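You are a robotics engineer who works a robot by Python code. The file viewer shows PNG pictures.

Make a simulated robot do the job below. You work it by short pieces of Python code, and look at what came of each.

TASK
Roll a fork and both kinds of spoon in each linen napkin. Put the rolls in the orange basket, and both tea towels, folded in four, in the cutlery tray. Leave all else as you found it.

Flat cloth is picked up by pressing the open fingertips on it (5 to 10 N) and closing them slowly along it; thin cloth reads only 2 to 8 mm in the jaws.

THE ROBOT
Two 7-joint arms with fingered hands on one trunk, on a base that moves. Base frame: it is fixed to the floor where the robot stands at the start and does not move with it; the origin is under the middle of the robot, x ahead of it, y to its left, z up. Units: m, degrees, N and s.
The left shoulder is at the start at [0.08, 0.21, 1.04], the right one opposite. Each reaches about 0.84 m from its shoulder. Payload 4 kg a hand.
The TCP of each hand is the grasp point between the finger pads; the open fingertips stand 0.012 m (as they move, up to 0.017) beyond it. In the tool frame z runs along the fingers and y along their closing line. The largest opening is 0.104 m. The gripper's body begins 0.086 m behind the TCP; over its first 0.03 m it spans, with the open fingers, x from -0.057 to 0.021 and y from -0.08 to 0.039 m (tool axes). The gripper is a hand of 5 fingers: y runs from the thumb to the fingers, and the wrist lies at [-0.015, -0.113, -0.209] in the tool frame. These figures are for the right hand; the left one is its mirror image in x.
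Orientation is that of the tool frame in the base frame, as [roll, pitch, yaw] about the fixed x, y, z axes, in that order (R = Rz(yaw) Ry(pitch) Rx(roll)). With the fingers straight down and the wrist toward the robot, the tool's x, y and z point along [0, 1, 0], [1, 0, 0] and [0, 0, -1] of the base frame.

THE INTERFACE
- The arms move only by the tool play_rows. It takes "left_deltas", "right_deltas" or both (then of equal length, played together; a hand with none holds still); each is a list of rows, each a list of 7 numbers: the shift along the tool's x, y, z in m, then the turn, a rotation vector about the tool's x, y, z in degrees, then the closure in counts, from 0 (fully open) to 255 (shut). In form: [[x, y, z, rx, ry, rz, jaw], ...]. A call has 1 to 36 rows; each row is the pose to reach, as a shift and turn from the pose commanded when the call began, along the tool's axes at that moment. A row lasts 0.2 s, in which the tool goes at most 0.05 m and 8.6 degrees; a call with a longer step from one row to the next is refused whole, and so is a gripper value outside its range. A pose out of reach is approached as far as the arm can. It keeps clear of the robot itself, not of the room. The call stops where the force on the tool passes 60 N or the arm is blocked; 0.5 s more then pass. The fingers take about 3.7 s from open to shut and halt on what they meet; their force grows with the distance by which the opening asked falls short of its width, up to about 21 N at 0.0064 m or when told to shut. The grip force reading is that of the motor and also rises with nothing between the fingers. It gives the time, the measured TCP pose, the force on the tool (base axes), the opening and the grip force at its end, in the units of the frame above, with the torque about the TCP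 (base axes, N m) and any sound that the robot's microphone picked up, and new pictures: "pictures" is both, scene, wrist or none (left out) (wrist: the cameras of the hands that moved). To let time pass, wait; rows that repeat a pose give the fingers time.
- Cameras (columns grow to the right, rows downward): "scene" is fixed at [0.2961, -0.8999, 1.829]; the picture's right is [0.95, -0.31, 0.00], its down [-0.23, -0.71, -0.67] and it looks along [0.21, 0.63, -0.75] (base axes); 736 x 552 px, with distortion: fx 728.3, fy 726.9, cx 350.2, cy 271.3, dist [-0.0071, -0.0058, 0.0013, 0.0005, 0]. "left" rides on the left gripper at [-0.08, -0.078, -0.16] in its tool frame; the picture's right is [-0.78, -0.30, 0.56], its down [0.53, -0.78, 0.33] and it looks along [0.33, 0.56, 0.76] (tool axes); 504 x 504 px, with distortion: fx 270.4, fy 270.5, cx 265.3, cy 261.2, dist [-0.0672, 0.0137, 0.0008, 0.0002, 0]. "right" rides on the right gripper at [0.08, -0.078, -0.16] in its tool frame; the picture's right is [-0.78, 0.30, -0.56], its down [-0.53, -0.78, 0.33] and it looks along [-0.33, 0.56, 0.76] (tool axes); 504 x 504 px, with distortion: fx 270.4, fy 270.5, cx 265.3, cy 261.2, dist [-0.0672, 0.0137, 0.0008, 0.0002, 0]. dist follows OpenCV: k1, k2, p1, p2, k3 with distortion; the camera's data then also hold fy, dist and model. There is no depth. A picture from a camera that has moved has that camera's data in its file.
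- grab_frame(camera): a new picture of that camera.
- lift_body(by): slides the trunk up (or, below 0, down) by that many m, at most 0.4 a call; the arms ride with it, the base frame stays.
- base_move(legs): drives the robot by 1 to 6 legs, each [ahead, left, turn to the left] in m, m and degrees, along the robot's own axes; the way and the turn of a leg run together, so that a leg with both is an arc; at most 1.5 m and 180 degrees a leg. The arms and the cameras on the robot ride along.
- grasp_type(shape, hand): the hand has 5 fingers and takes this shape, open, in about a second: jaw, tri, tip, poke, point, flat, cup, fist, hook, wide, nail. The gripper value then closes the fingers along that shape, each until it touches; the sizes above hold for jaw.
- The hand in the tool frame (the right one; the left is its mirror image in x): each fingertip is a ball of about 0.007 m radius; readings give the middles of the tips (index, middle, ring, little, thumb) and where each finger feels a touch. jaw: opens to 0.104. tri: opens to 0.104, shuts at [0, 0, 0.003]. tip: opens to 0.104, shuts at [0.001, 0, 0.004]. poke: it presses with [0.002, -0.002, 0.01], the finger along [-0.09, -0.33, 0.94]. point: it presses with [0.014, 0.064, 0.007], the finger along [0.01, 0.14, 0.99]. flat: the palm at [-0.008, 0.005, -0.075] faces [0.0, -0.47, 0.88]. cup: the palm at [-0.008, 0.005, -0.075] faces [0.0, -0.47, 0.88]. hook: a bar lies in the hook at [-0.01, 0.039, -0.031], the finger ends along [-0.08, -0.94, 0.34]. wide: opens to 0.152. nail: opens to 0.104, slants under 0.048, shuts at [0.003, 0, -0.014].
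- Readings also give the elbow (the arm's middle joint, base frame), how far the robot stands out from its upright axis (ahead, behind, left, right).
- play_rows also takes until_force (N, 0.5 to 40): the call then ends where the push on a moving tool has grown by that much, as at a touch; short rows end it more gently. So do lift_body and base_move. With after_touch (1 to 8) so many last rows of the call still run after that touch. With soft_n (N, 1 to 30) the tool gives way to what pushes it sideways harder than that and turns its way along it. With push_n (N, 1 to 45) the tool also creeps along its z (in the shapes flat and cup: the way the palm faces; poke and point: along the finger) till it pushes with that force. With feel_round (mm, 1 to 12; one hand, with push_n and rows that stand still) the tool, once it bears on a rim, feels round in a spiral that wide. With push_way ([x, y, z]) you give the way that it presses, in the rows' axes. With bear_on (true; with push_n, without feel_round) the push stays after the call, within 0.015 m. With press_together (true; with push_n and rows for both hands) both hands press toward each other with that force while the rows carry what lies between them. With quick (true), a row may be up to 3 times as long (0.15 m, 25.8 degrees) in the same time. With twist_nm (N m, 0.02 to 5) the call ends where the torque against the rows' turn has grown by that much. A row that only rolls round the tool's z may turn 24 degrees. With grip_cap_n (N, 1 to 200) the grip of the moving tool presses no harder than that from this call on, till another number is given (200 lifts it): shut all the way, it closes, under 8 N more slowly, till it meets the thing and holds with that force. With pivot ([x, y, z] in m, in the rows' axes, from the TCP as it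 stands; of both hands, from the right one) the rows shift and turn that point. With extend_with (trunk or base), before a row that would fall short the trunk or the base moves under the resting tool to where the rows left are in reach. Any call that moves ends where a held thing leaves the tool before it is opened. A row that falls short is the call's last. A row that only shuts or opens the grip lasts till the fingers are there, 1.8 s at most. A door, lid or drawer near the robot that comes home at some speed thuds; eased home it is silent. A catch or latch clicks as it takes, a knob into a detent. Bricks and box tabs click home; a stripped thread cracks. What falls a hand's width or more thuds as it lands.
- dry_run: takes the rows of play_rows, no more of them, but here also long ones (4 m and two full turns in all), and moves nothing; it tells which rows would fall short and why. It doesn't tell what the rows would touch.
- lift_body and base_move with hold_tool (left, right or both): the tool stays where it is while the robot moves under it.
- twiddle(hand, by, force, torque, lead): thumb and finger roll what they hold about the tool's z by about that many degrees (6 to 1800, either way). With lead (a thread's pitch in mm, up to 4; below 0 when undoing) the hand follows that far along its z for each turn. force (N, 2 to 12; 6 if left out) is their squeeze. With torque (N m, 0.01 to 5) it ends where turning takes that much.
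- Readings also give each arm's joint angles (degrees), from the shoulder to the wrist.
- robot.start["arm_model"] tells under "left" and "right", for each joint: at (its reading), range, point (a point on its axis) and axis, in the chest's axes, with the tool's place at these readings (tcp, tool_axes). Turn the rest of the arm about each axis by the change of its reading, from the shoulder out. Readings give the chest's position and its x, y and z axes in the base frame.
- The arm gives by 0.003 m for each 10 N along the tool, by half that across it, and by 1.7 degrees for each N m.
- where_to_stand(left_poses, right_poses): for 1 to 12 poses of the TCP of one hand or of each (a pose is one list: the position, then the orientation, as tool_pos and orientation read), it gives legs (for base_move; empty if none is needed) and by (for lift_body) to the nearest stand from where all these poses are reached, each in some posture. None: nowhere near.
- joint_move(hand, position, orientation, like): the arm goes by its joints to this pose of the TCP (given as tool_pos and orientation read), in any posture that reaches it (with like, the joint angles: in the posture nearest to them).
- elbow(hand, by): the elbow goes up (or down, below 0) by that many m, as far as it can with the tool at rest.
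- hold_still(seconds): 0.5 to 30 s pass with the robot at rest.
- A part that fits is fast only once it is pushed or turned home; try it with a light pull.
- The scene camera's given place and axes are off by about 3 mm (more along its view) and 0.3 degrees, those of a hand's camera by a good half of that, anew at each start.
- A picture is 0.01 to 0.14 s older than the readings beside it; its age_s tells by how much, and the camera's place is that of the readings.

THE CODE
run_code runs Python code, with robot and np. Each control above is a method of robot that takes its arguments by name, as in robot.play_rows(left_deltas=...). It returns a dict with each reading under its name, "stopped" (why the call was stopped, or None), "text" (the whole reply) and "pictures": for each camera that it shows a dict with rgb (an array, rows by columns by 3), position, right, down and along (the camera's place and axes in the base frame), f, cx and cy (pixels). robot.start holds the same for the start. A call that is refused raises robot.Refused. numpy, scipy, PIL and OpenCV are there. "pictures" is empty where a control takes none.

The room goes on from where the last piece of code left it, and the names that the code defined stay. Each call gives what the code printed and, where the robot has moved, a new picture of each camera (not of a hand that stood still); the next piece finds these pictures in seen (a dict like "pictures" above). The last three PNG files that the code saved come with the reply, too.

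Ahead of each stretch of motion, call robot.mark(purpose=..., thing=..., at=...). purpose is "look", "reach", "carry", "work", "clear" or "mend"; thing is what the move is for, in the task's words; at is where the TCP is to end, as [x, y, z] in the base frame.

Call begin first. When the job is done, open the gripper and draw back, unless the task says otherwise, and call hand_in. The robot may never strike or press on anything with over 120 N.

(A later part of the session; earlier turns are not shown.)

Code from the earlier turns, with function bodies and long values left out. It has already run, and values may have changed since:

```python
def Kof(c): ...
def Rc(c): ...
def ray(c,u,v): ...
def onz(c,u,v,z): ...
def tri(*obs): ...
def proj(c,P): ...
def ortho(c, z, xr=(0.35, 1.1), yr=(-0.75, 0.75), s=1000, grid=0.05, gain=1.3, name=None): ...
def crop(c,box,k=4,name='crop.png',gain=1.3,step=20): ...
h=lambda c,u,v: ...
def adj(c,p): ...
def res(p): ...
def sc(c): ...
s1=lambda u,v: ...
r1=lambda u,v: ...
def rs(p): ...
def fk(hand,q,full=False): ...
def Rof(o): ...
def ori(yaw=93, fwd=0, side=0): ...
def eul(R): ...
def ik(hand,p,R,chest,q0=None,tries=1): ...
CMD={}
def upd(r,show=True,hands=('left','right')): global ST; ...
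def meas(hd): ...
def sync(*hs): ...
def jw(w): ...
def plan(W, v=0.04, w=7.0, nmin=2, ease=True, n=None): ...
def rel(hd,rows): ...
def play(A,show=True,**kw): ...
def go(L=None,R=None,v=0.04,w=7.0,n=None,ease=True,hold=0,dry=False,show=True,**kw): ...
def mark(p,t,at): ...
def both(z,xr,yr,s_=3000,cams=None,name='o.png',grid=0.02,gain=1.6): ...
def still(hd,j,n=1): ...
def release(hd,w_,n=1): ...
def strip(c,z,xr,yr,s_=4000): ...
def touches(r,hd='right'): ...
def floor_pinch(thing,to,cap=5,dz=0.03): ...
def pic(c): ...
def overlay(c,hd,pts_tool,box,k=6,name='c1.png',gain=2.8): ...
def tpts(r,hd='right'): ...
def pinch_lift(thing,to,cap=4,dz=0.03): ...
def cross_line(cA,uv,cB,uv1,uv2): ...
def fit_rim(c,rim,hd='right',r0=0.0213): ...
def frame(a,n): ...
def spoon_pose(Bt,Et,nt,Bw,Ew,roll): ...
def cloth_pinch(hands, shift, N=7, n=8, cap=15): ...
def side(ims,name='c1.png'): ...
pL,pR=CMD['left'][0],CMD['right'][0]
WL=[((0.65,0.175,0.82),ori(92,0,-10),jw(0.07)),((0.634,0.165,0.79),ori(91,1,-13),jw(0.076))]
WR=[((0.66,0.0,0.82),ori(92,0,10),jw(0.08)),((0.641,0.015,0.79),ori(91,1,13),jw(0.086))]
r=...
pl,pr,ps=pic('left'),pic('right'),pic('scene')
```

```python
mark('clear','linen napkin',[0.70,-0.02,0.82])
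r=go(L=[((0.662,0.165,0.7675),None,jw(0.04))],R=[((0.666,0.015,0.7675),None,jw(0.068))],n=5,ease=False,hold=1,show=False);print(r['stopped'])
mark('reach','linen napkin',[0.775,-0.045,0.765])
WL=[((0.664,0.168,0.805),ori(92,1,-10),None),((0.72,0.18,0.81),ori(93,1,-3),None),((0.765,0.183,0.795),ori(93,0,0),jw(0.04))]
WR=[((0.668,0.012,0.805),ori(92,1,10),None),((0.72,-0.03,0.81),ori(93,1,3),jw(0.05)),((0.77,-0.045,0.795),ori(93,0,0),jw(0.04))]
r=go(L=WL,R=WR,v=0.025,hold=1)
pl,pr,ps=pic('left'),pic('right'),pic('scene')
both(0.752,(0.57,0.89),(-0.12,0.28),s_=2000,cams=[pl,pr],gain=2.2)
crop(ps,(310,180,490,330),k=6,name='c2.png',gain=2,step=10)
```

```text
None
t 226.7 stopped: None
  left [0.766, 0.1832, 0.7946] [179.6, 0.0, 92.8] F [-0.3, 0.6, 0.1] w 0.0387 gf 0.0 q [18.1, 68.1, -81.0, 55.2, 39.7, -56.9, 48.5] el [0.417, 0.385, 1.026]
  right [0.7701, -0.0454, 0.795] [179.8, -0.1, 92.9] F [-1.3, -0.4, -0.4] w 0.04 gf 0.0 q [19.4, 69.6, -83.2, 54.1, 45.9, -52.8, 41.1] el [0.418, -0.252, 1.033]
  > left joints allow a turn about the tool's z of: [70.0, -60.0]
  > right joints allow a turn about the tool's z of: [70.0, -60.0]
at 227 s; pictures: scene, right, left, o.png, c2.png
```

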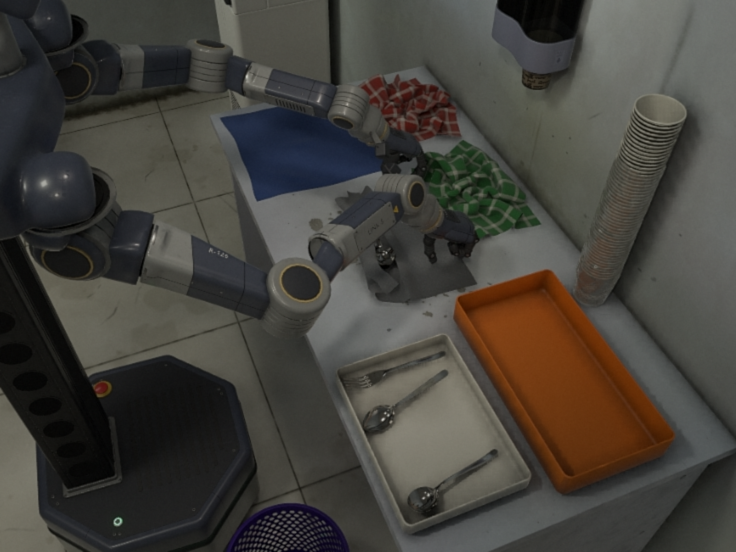

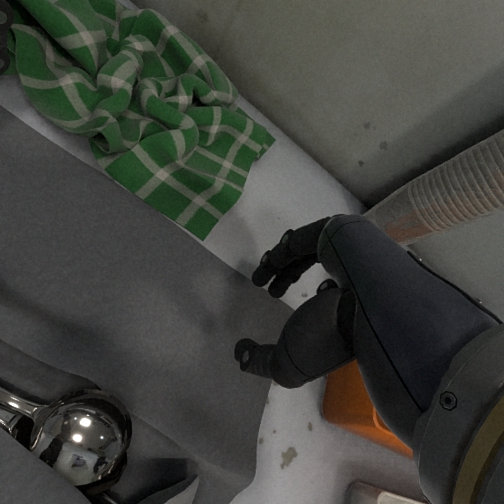

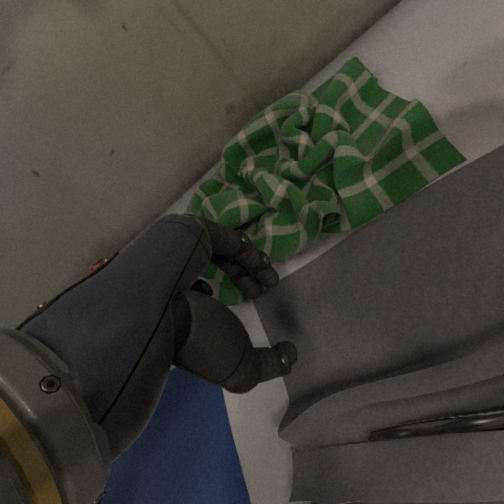

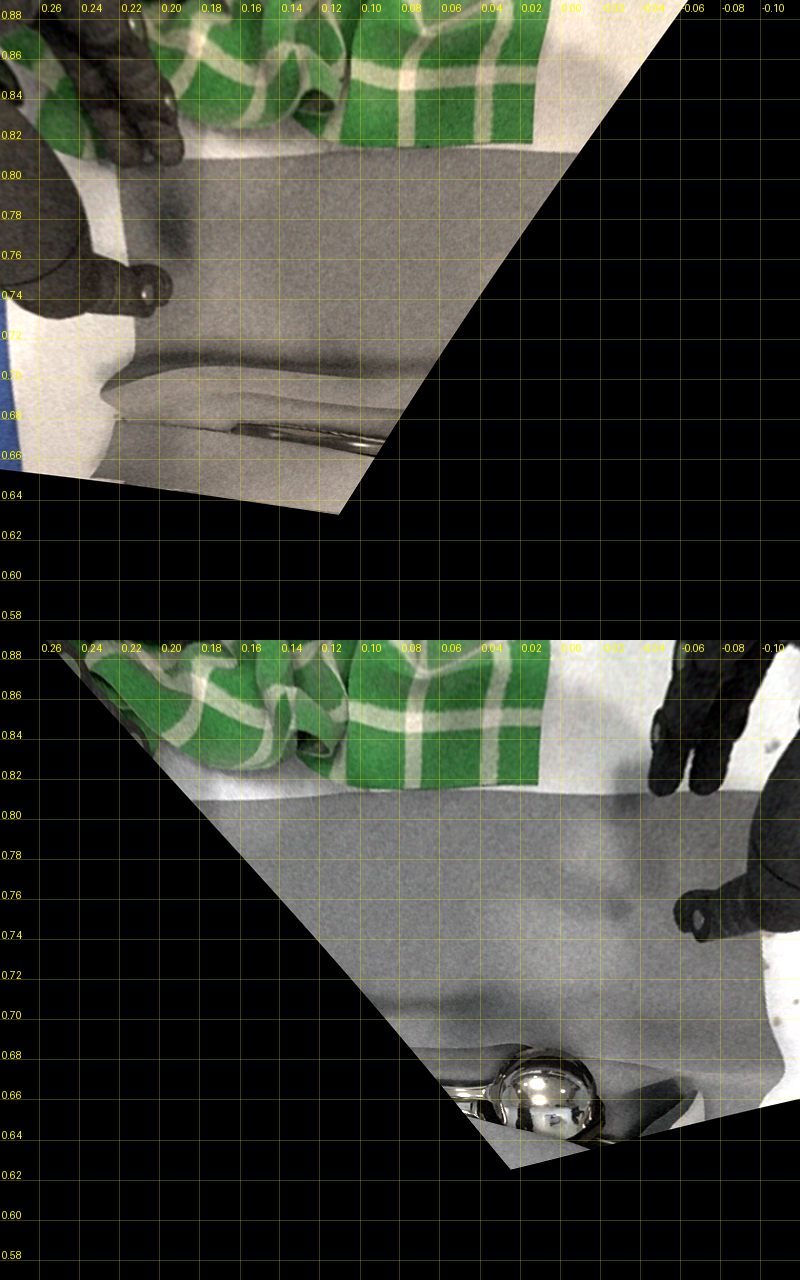

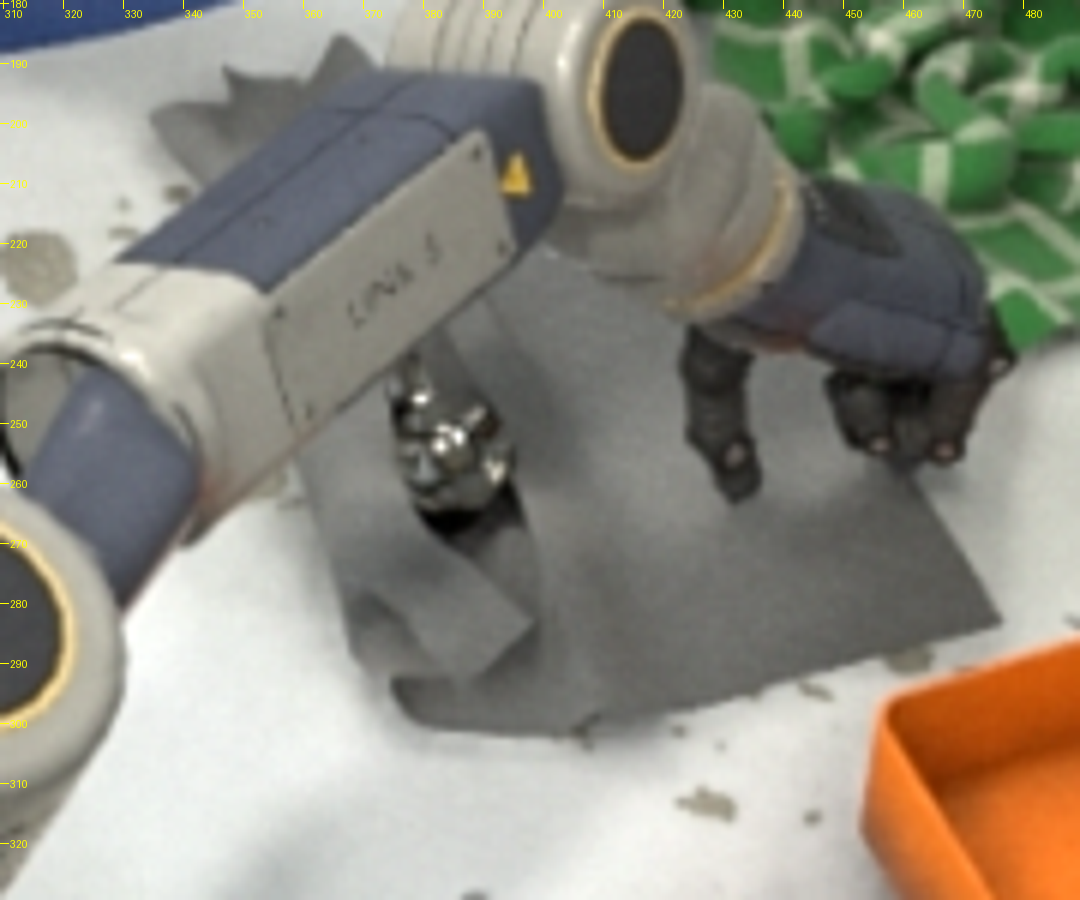

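```python
mark('mend','linen napkin',[0.64,-0.06,0.83])
r=go(L=[((0.72,0.19,0.83),None,None),((0.63,0.215,0.835),ori(93),jw(0.05))],R=[((0.72,-0.05,0.83),None,None),((0.635,-0.06,0.835),ori(93),jw(0.05))],v=0.035,hold=1)
pl,pr,ps=pic('left'),pic('right'),pic('scene')
both(0.76,(0.56,0.76),(-0.12,0.28),s_=2500,cams=[pl,pr],gain=2.2)
crop(ps,(310,170,490,330),k=6,name='c2.png',gain=2,step=10)
```

```text
t 228.9 stopped: None
  left [0.6302, 0.2155, 0.8347] [179.7, 0.0, 92.8] F [-0.2, 0.5, -0.5] w 0.0493 gf 0.1 q [41.7, 64.0, -87.2, 96.6, 32.9, -74.5, 58.7] el [0.347, 0.474, 1.008]
  right [0.635, -0.0602, 0.8349] [179.8, -0.1, 92.9] F [-0.5, -0.1, 0.2] w 0.0495 gf 0.0 q [40.4, 68.0, -90.1, 95.1, 37.6, -69.3, 56.8] el [0.36, -0.336, 1.028]
  > left joints allow a turn about the tool's z of: [190.0, -140.0]
  > right joints allow a turn about the tool's z of: [150.0, -160.0]
at 229 s; pictures: scene, right, left, o.png, c2.png
```

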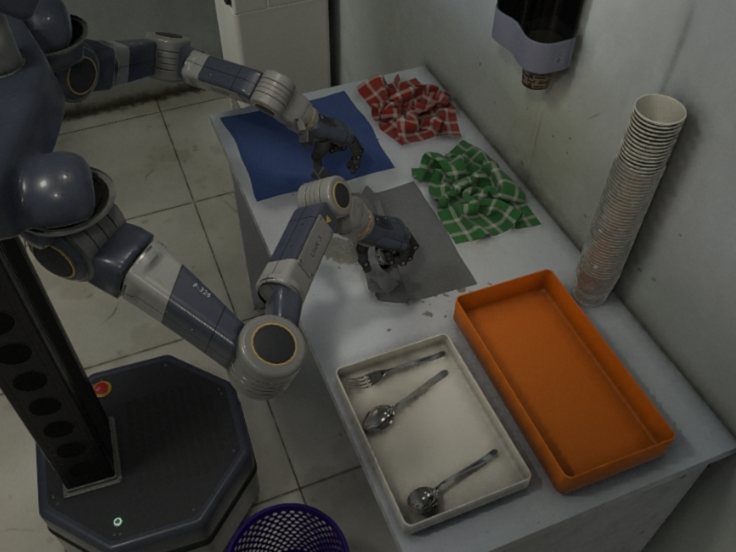

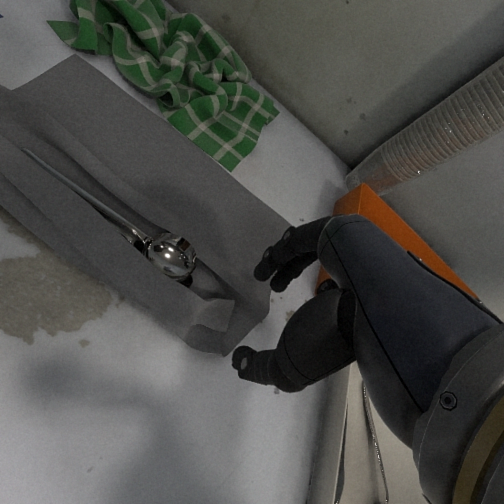

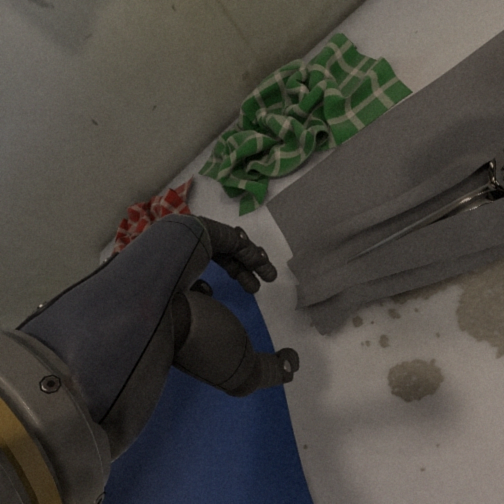

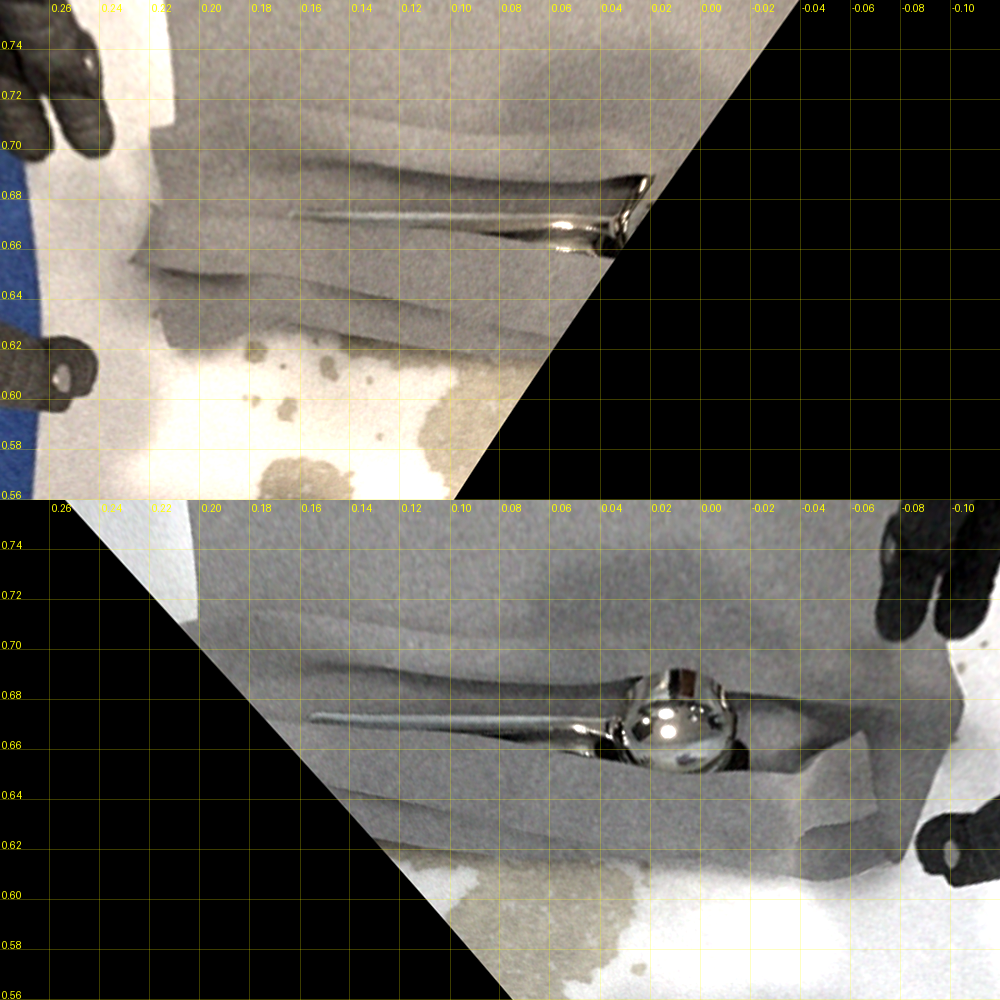

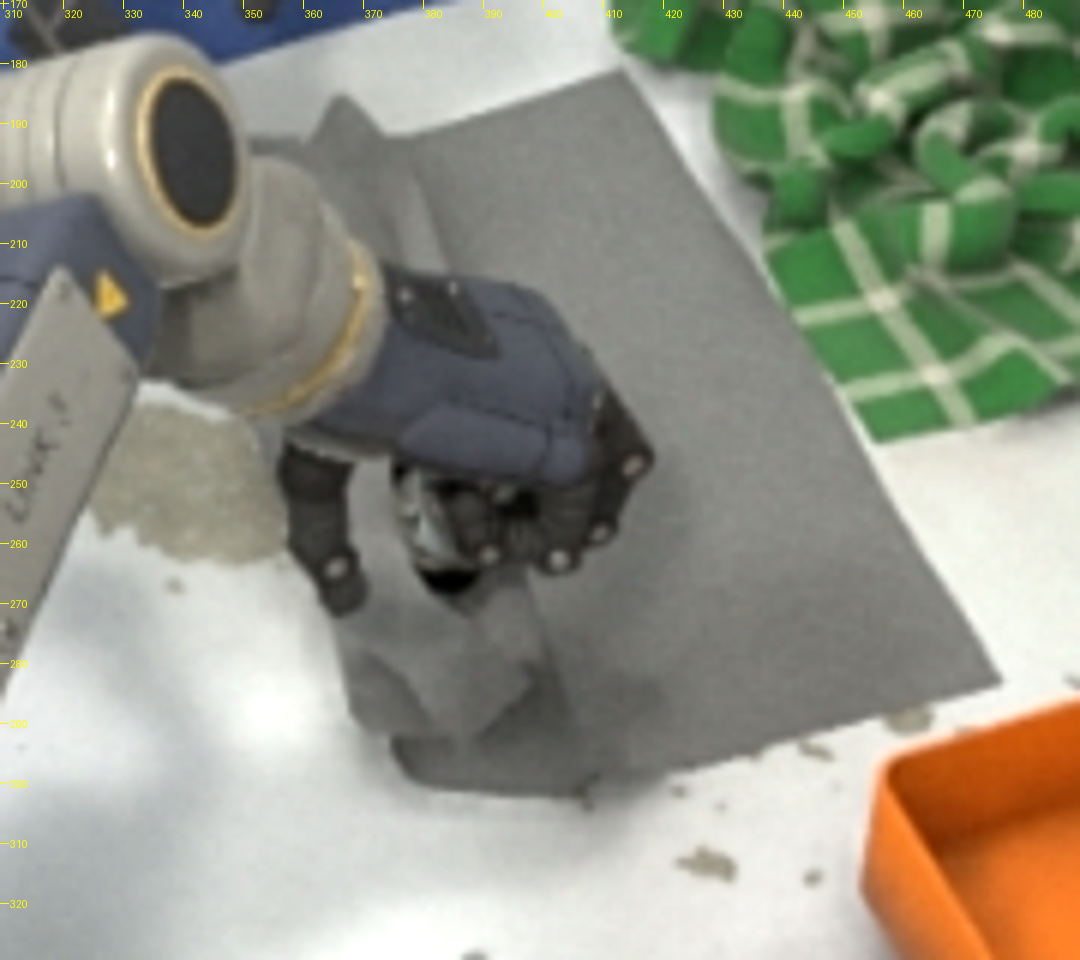

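```python
a=crop(pr,(160,250,280,370),k=8,name=None,gain=2.6,step=10);b=crop(ps,(355,245,425,315),k=13,name=None,gain=2,step=10);side([a,b],'c1.png')
a=crop(pl,(265,235,385,355),k=8,name=None,gain=2.6,step=10);b=crop(pr,(0,70,120,230),k=6,name=None,gain=2.6,step=10);side([a,b],'c2.png')
```

```text
at 229 s; pictures: c1.png, c2.png
```

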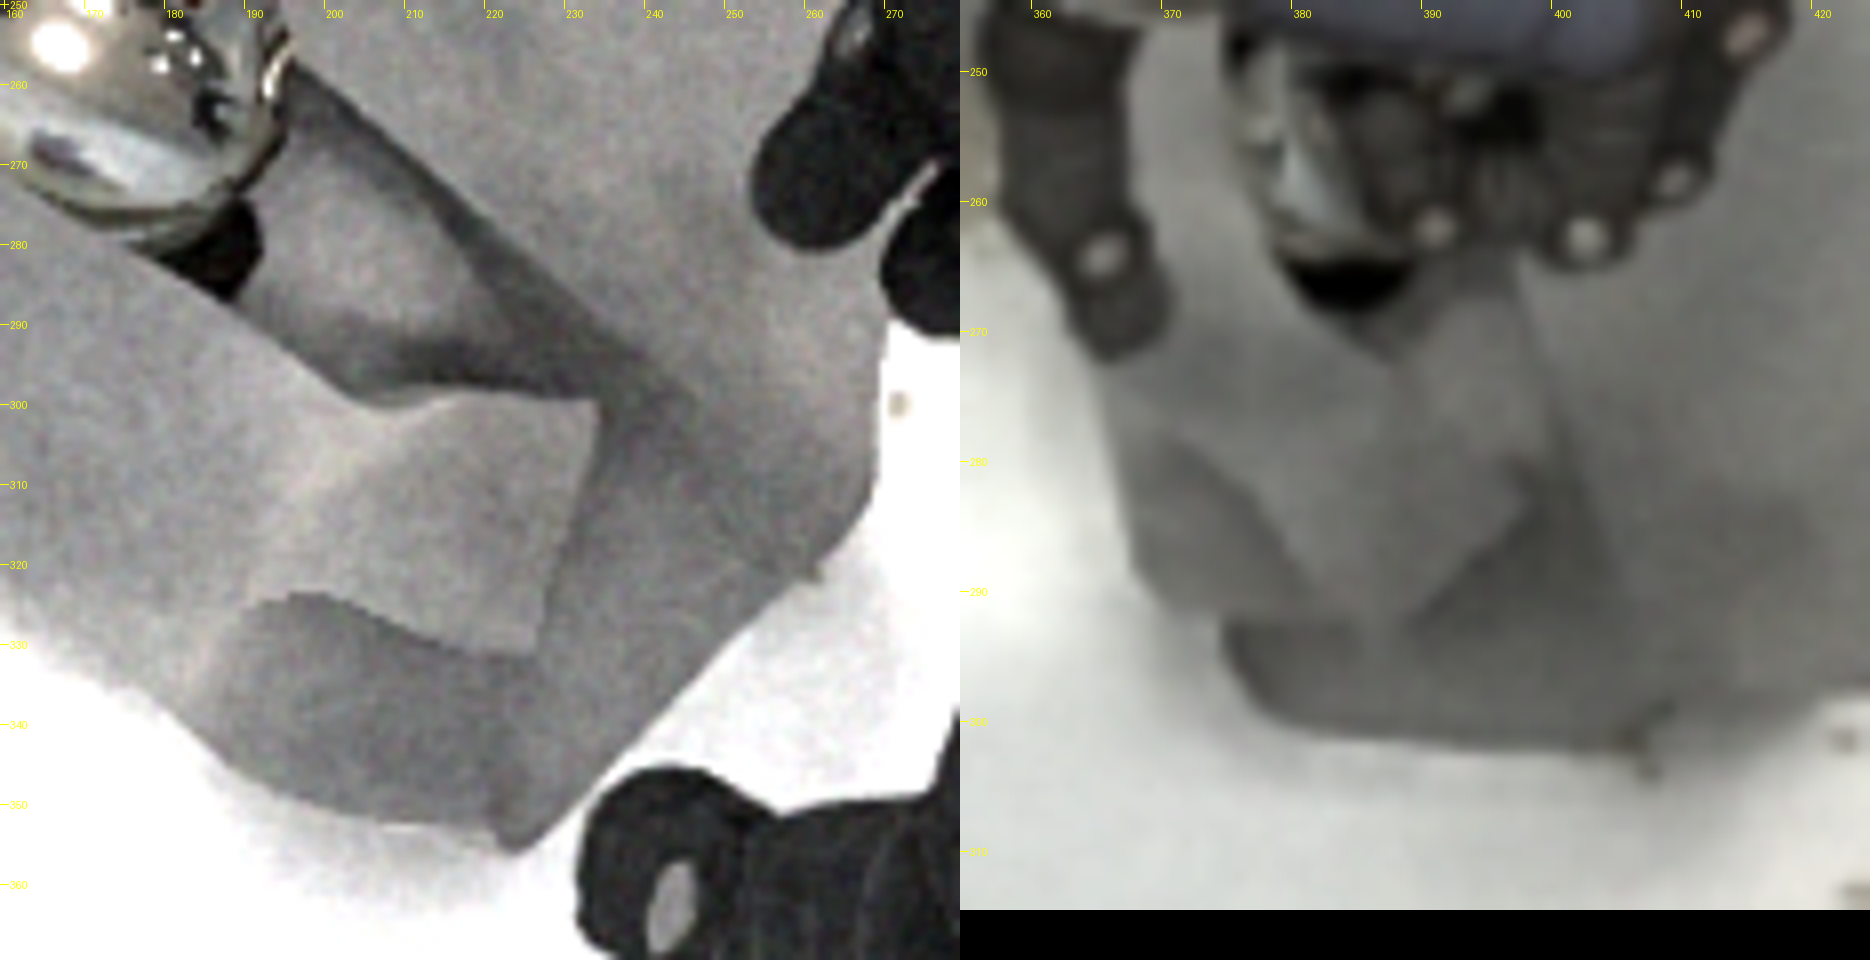

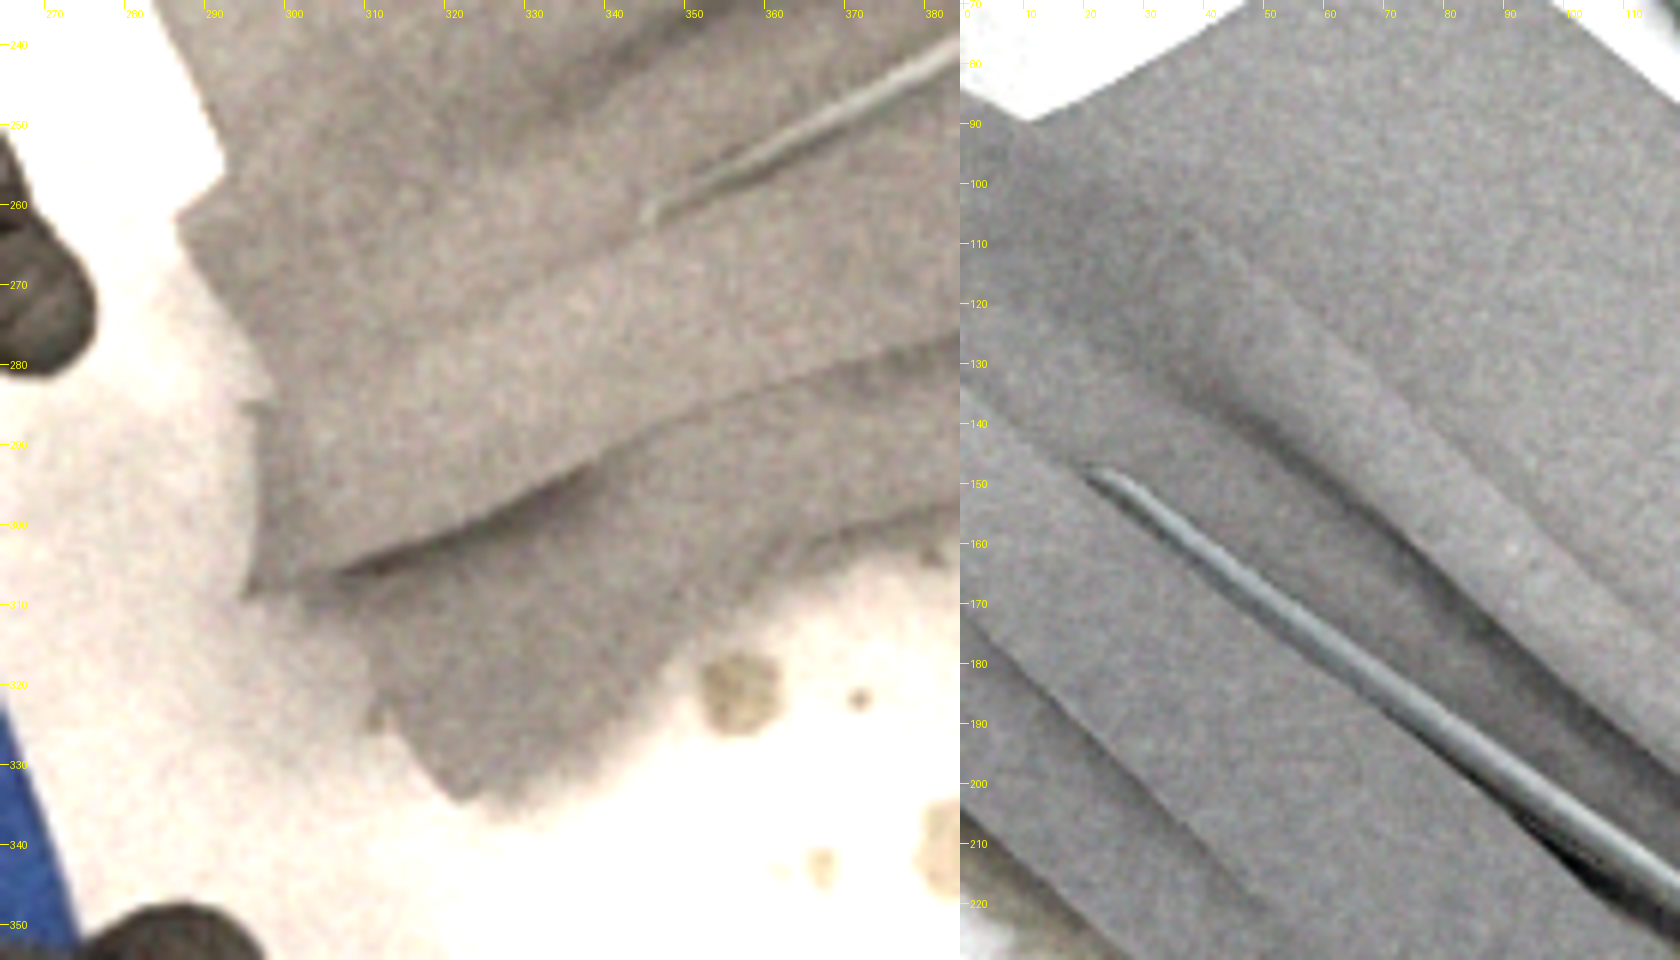

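```python
print('R ridge',tri((pr,234,299.5),(ps,398,283.5)))
print('R hem',tri((pr,226,331.5),(ps,386,293.5)))
print('R fold',tri((pr,224,356),(ps,378,299.5)))
print('R valley',tri((pr,206,300.5),(ps,387.5,272)))
print('R hem mid',tri((pr,197,323.5),(ps,376,282)))
print('L hem',tri((pl,295,309),(ps,347,190.5)))
print('L wr',tri((pl,286,262),(ps,366.5,185.3)))
print('L fold',tri((pl,323,335),(ps,335,199.8)))
print('handle end',tri((pl,345,261),(pr,21,147)))
for z in(0.76,0.77):print(onz(pl,295,285,z),onz(pl,338,293,z))
```

```text
R ridge (array([ 0.6644, -0.0626,  0.766 ]), [0.0006, 0.0006])
R hem (array([ 0.6364, -0.0723,  0.7572]), [0.0002, 0.0002])
R fold (array([ 0.6164, -0.0811,  0.7564]), [0.0004, 0.0004])
R valley (array([ 0.6485, -0.0367,  0.7741]), [0.0033, 0.0033])
R hem mid (array([ 0.6267, -0.0424,  0.7617]), [0.0005, 0.0005])
L hem (array([0.6554, 0.2287, 0.7585]), [0.0006, 0.0006])
L wr (array([0.6951, 0.2127, 0.7773]), [0.0017, 0.0017])
L fold (array([0.6224, 0.2129, 0.7539]), [0.0, 0.0])
handle end (array([0.6814, 0.1658, 0.7456]), [0.0007, 0.0007])
[0.67864169 0.21952914 0.76      ] [0.64975737 0.18267481 0.76      ]
[0.67340323 0.21578802 0.77      ] [0.64575066 0.18050531 0.77      ]
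at 229 s; pictures: none, as the robot has not moved
```

```python
mark('reach','linen napkin',[0.775,-0.05,0.763])
WL=[((0.73,0.19,0.82),ori(92,1),jw(0.044)),((0.772,0.180,0.785),ori(91,1),jw(0.044)),((0.772,0.180,0.764),None,None)]
WR=[((0.73,-0.053,0.82),ori(92,1),jw(0.044)),((0.775,-0.052,0.785),ori(91,1),jw(0.044)),((0.775,-0.052,0.764),None,None)]
r=go(L=WL,R=WR,v=0.025,hold=1,show=False)
mark('work','linen napkin',[0.77,-0.052,0.762])
r=cloth_pinch(('left','right'),[-0.005,0,0],N=8,n=11,cap=18)
pl,pr=pic('left'),pic('right')
a=crop(pl,(180,220,380,420),k=4,name=None,gain=2.5);b=crop(pr,(140,220,340,420),k=4,name=None,gain=2.5);side([a,b])
```

```text
t 232.6 stopped: None
  left [0.7729, 0.1801, 0.7625] [179.0, 0.2, 91.2] F [-0.9, -1.1, 7.6] w 0.0442 gf 0.0 q [15.5, 65.0, -80.2, 48.8, 38.5, -50.8, 45.7] el [0.415, 0.371, 1.011]
  right [0.7755, -0.052, 0.763] [179.2, 0.1, 90.8] F [0.0, -0.8, 9.4] w 0.0436 gf 0.0 q [17.5, 67.3, -85.0, 48.7, 43.9, -48.1, 43.5] el [0.418, -0.242, 1.023]
  > left_mean force: [-0.91, -1.06, 5.88]
  > left_touch: [-, -, -, -, [-0.0039, -0.0334, 0.0127]]
  > right_mean force: [0.05, -1.01, 6.64]
  > left joints allow a turn about the tool's z of: [60.0, -60.0]
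  > right joints allow a turn about the tool's z of: [60.0, -60.0]
t 238.6 stopped: None
  left [0.7688, 0.1801, 0.7608] [178.4, 0.5, 91.2] F [1.2, 1.3, 10.1] w 0.0068 gf 17.8 q [16.6, 64.1, -80.4, 50.8, 36.7, -50.7, 47.1] el [0.411, 0.375, 1.007]
  right [0.7716, -0.0518, 0.7608] [178.4, 0.0, 90.8] F [1.9, -1.6, 7.4] w 0.0068 gf 17.7 q [18.6, 66.4, -85.3, 50.6, 41.8, -48.0, 45.2] el [0.414, -0.246, 1.019]
  > left_mean force: [1.33, 1.17, 8.96]
  > right_mean force: [1.61, -1.58, 8.14]
  > left joints allow a turn about the tool's z of: [60.0, -60.0]
  > right joints allow a turn about the tool's z of: [60.0, -60.0]
left [[-0.0084, 0.0099, 0.0036], [0.0089, 0.0067, 0.0021], [0.025, -0.004, -0.0658], [0.0374, -0.0052, -0.0707], [-0.0018, -0.0021, -0.0001]]
right [[0.0078, 0.0083, 0.0017], [-0.009, 0.0081, 0.0021], [-0.0257, -0.0034, -0.0653], [-0.0366, -0.0063, -0.0707], [-0.0001, 0.0012, -0.0006]]
at 239 s; pictures: scene, right, left, c1.png
```

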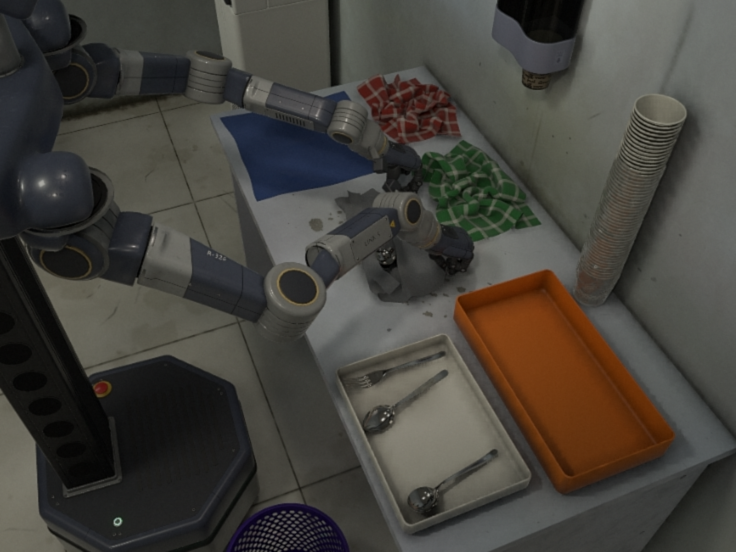

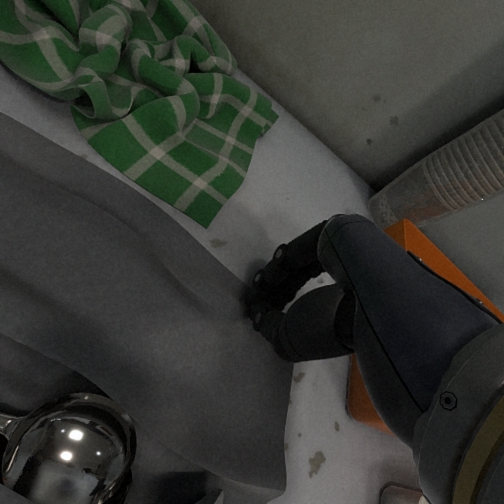

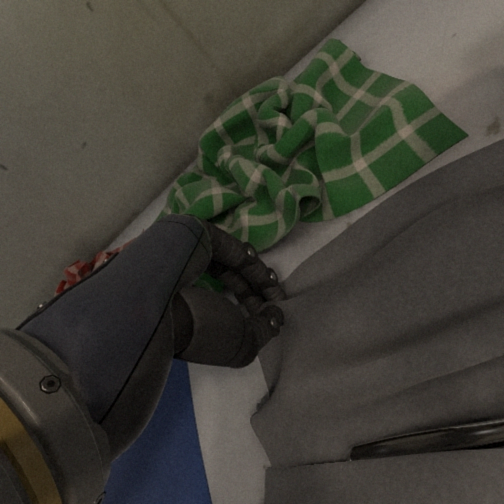

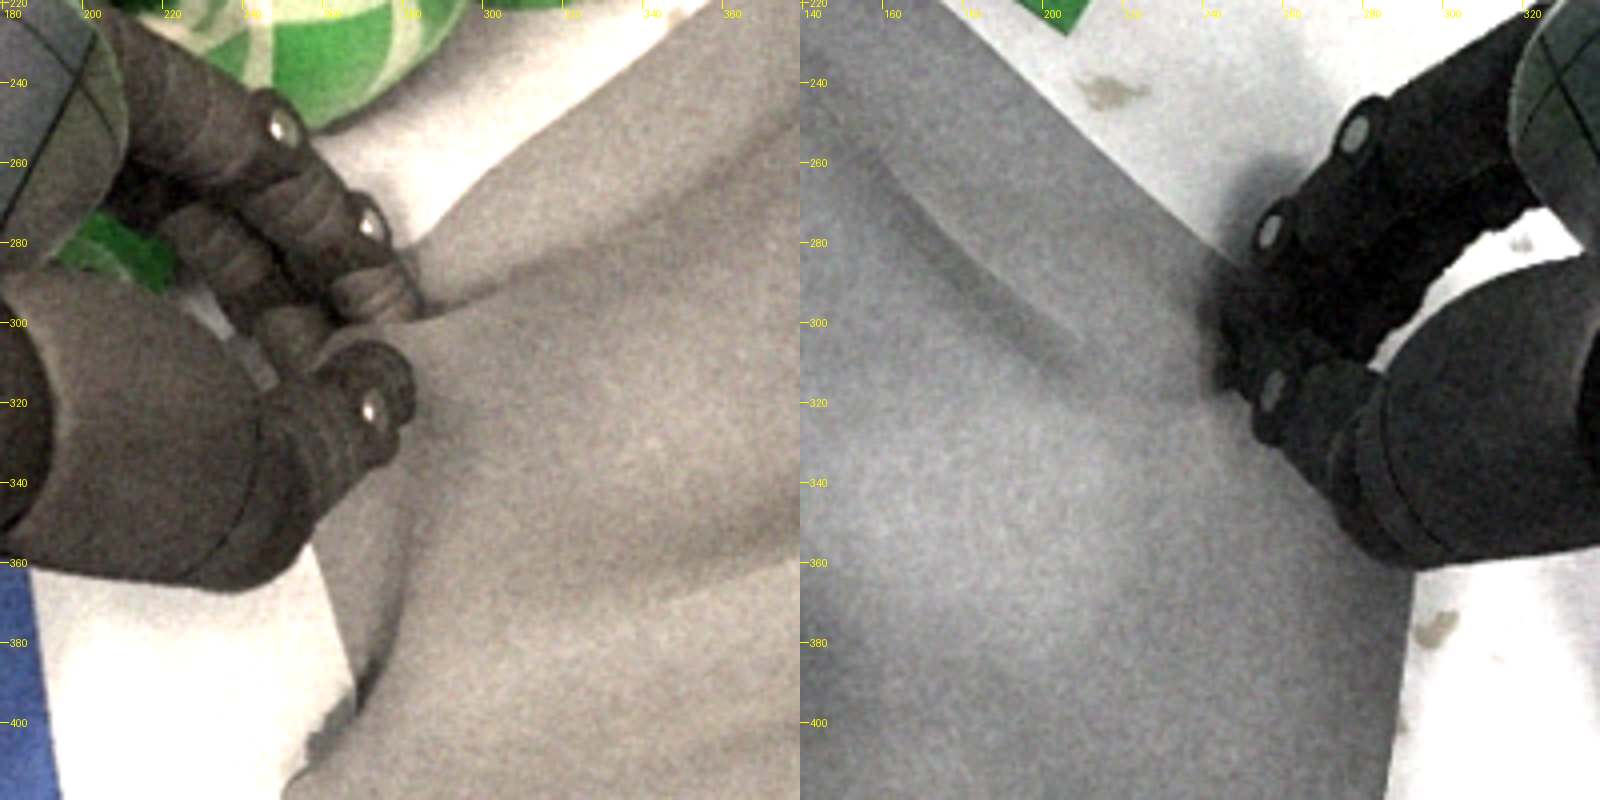

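```python
mark('work','linen napkin',[0.70,-0.052,0.87])
r=go(L=[((0.76,0.181,0.795),None,255),((0.725,0.183,0.84),None,255),((0.70,0.184,0.86),None,255)],R=[((0.762,-0.053,0.795),None,255),((0.727,-0.055,0.84),None,255),((0.702,-0.056,0.86),None,255)],v=0.012,hold=1)
```

```text
t 241.6 stopped: None
  left [0.6996, 0.1836, 0.8554] [178.9, 0.2, 91.2] F [-0.3, 0.3, 1.6] w 0.0059 gf 18.4 q [28.7, 67.8, -79.2, 80.1, 36.6, -71.1, 52.5] el [0.392, 0.43, 1.024]
  right [0.7015, -0.0563, 0.8543] [179.0, 0.2, 90.8] F [-0.1, -1.5, -0.8] w 0.0064 gf 17.9 q [31.4, 71.4, -83.9, 80.2, 41.3, -67.3, 52.0] el [0.392, -0.305, 1.043]
  > left joints allow a turn about the tool's z of: [110.0, -100.0]
  > right joints allow a turn about the tool's z of: [110.0, -110.0]
at 242 s; pictures: scene, right, left
```

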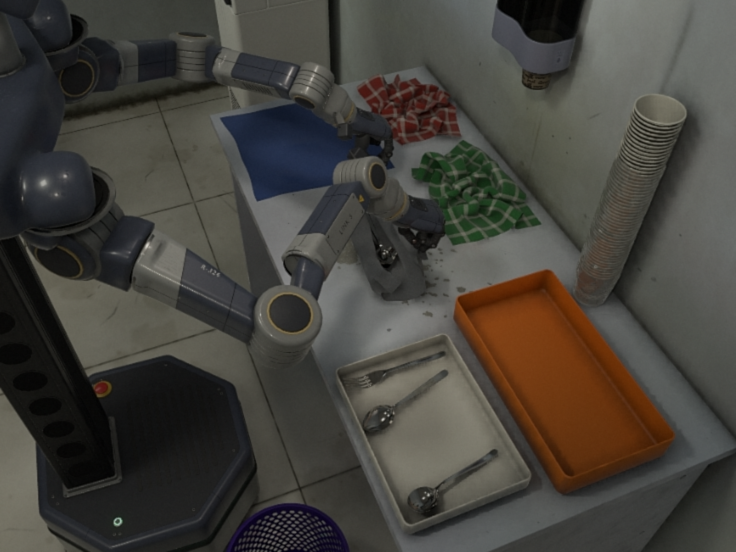

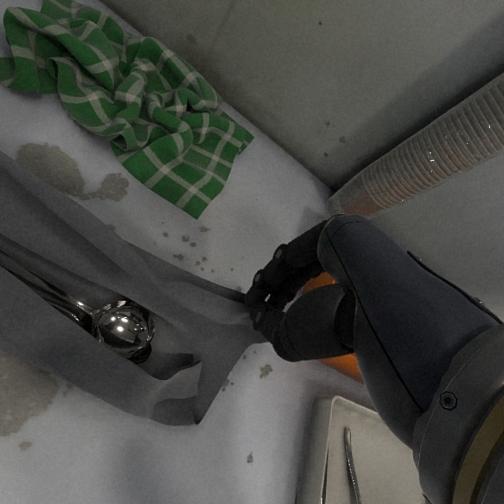

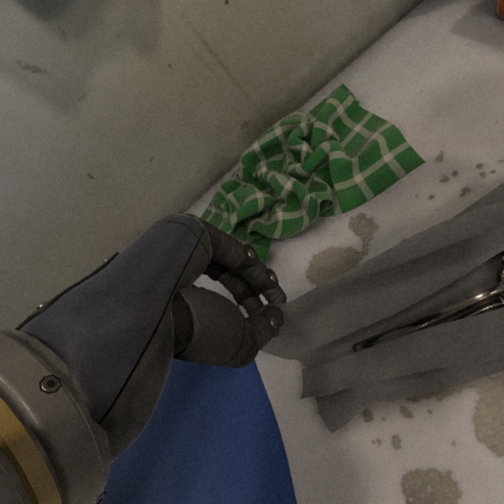

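```python
sync()
r=go(L=[((0.685,0.191,0.892),None,255)],R=[((0.687,-0.062,0.892),None,255)],v=0.006,hold=1)
pl,pr,ps=pic('left'),pic('right'),pic('scene')
both(0.765,(0.56,0.76),(-0.12,0.28),s_=2500,cams=[pl,pr],gain=2.4)
crop(ps,(310,170,490,330),k=6,name='c2.png',gain=2,step=10)
```

```text
t 244.1 stopped: None
  left [0.6853, 0.1907, 0.8918] [178.9, 0.2, 91.1] F [0.2, -2.4, -1.1] w 0.0057 gf 17.8 q [31.1, 71.1, -77.5, 85.5, 40.0, -76.1, 52.5] el [0.391, 0.442, 1.04]
  right [0.6869, -0.0617, 0.8916] [179.0, 0.2, 90.8] F [0.3, 0.1, -1.1] w 0.0064 gf 18.2 q [33.8, 74.8, -81.8, 85.6, 44.6, -72.1, 52.0] el [0.39, -0.317, 1.06]
  > left joints allow a turn about the tool's z of: [120.0, -120.0]
  > right joints allow a turn about the tool's z of: [120.0, -120.0]
at 244 s; pictures: scene, right, left, o.png, c2.png
```

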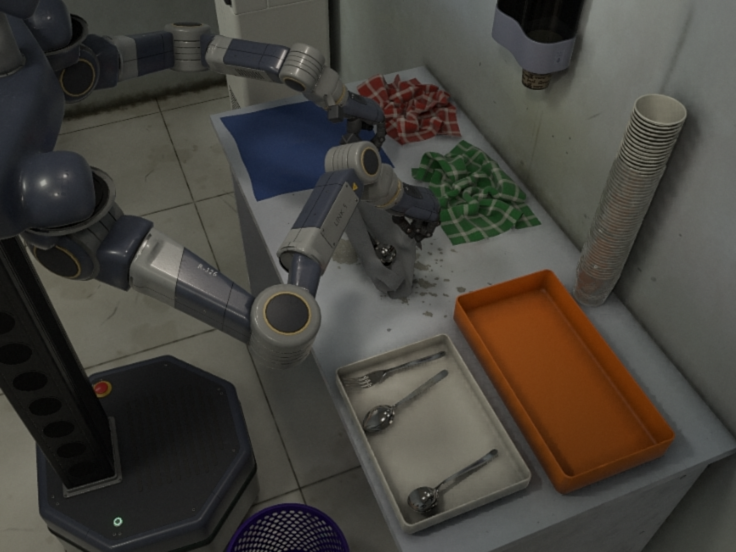

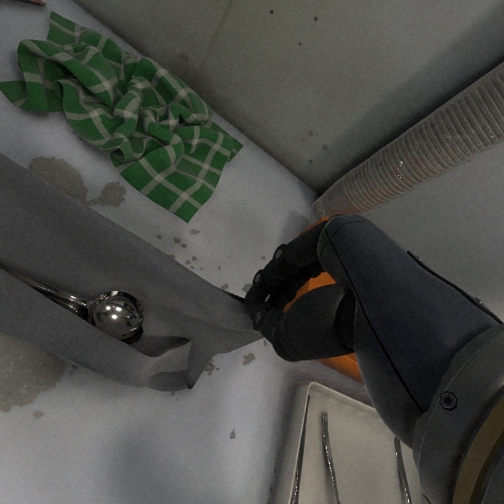

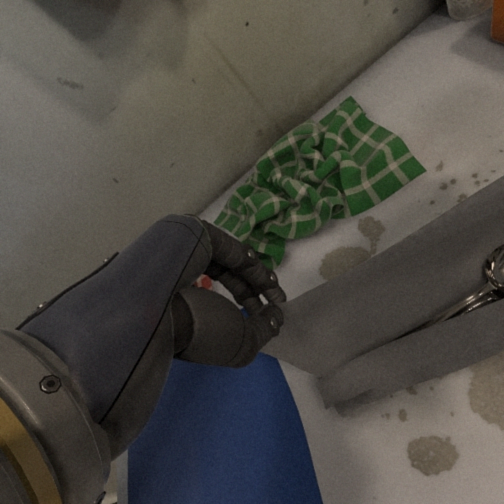

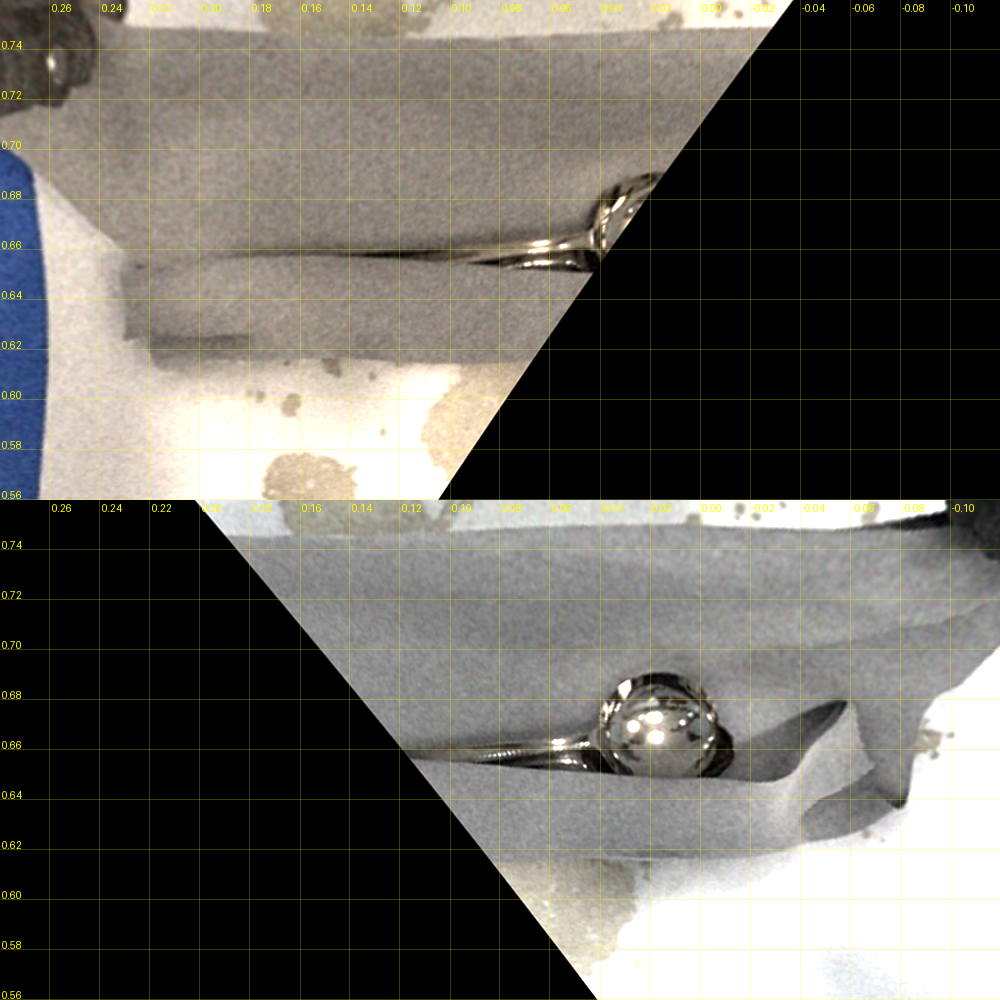

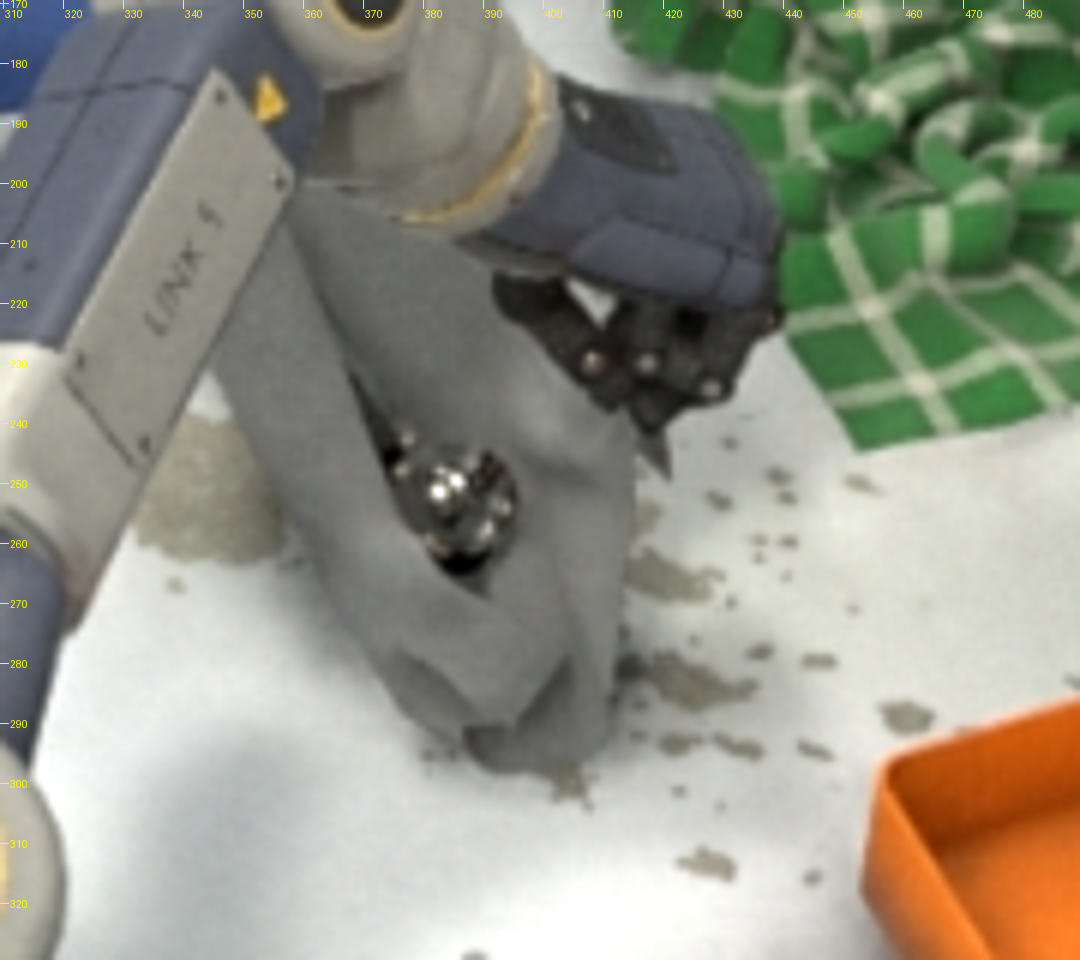

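```python
r=go(L=[((0.672,0.191,0.912),None,255)],R=[((0.676,-0.062,0.914),None,255)],v=0.005,hold=1)
pl,pr,ps=pic('left'),pic('right'),pic('scene')
both(0.765,(0.56,0.76),(-0.12,0.28),s_=2500,cams=[pl,pr],gain=2.4)
crop(ps,(310,170,490,330),k=6,name='c2.png',gain=2,step=10)
```

```text
t 246.0 stopped: None
  left [0.6722, 0.1909, 0.9117] [178.9, 0.2, 91.1] F [-0.9, -2.4, -1.0] w 0.0057 gf 18.1 q [32.1, 72.4, -75.9, 89.3, 41.2, -79.7, 53.1] el [0.3901, 0.447, 1.046]
  right [0.6762, -0.0625, 0.914] [179.0, 0.2, 90.8] F [-1.2, 1.0, -1.3] w 0.0064 gf 18.2 q [34.9, 77.2, -80.5, 88.8, 46.9, -75.0, 52.7] el [0.389, -0.323, 1.072]
  > left joints allow a turn about the tool's z of: [130.0, -120.0]
  > right joints allow a turn about the tool's z of: [120.0, -130.0]
at 246 s; pictures: scene, right, left, o.png, c2.png
```

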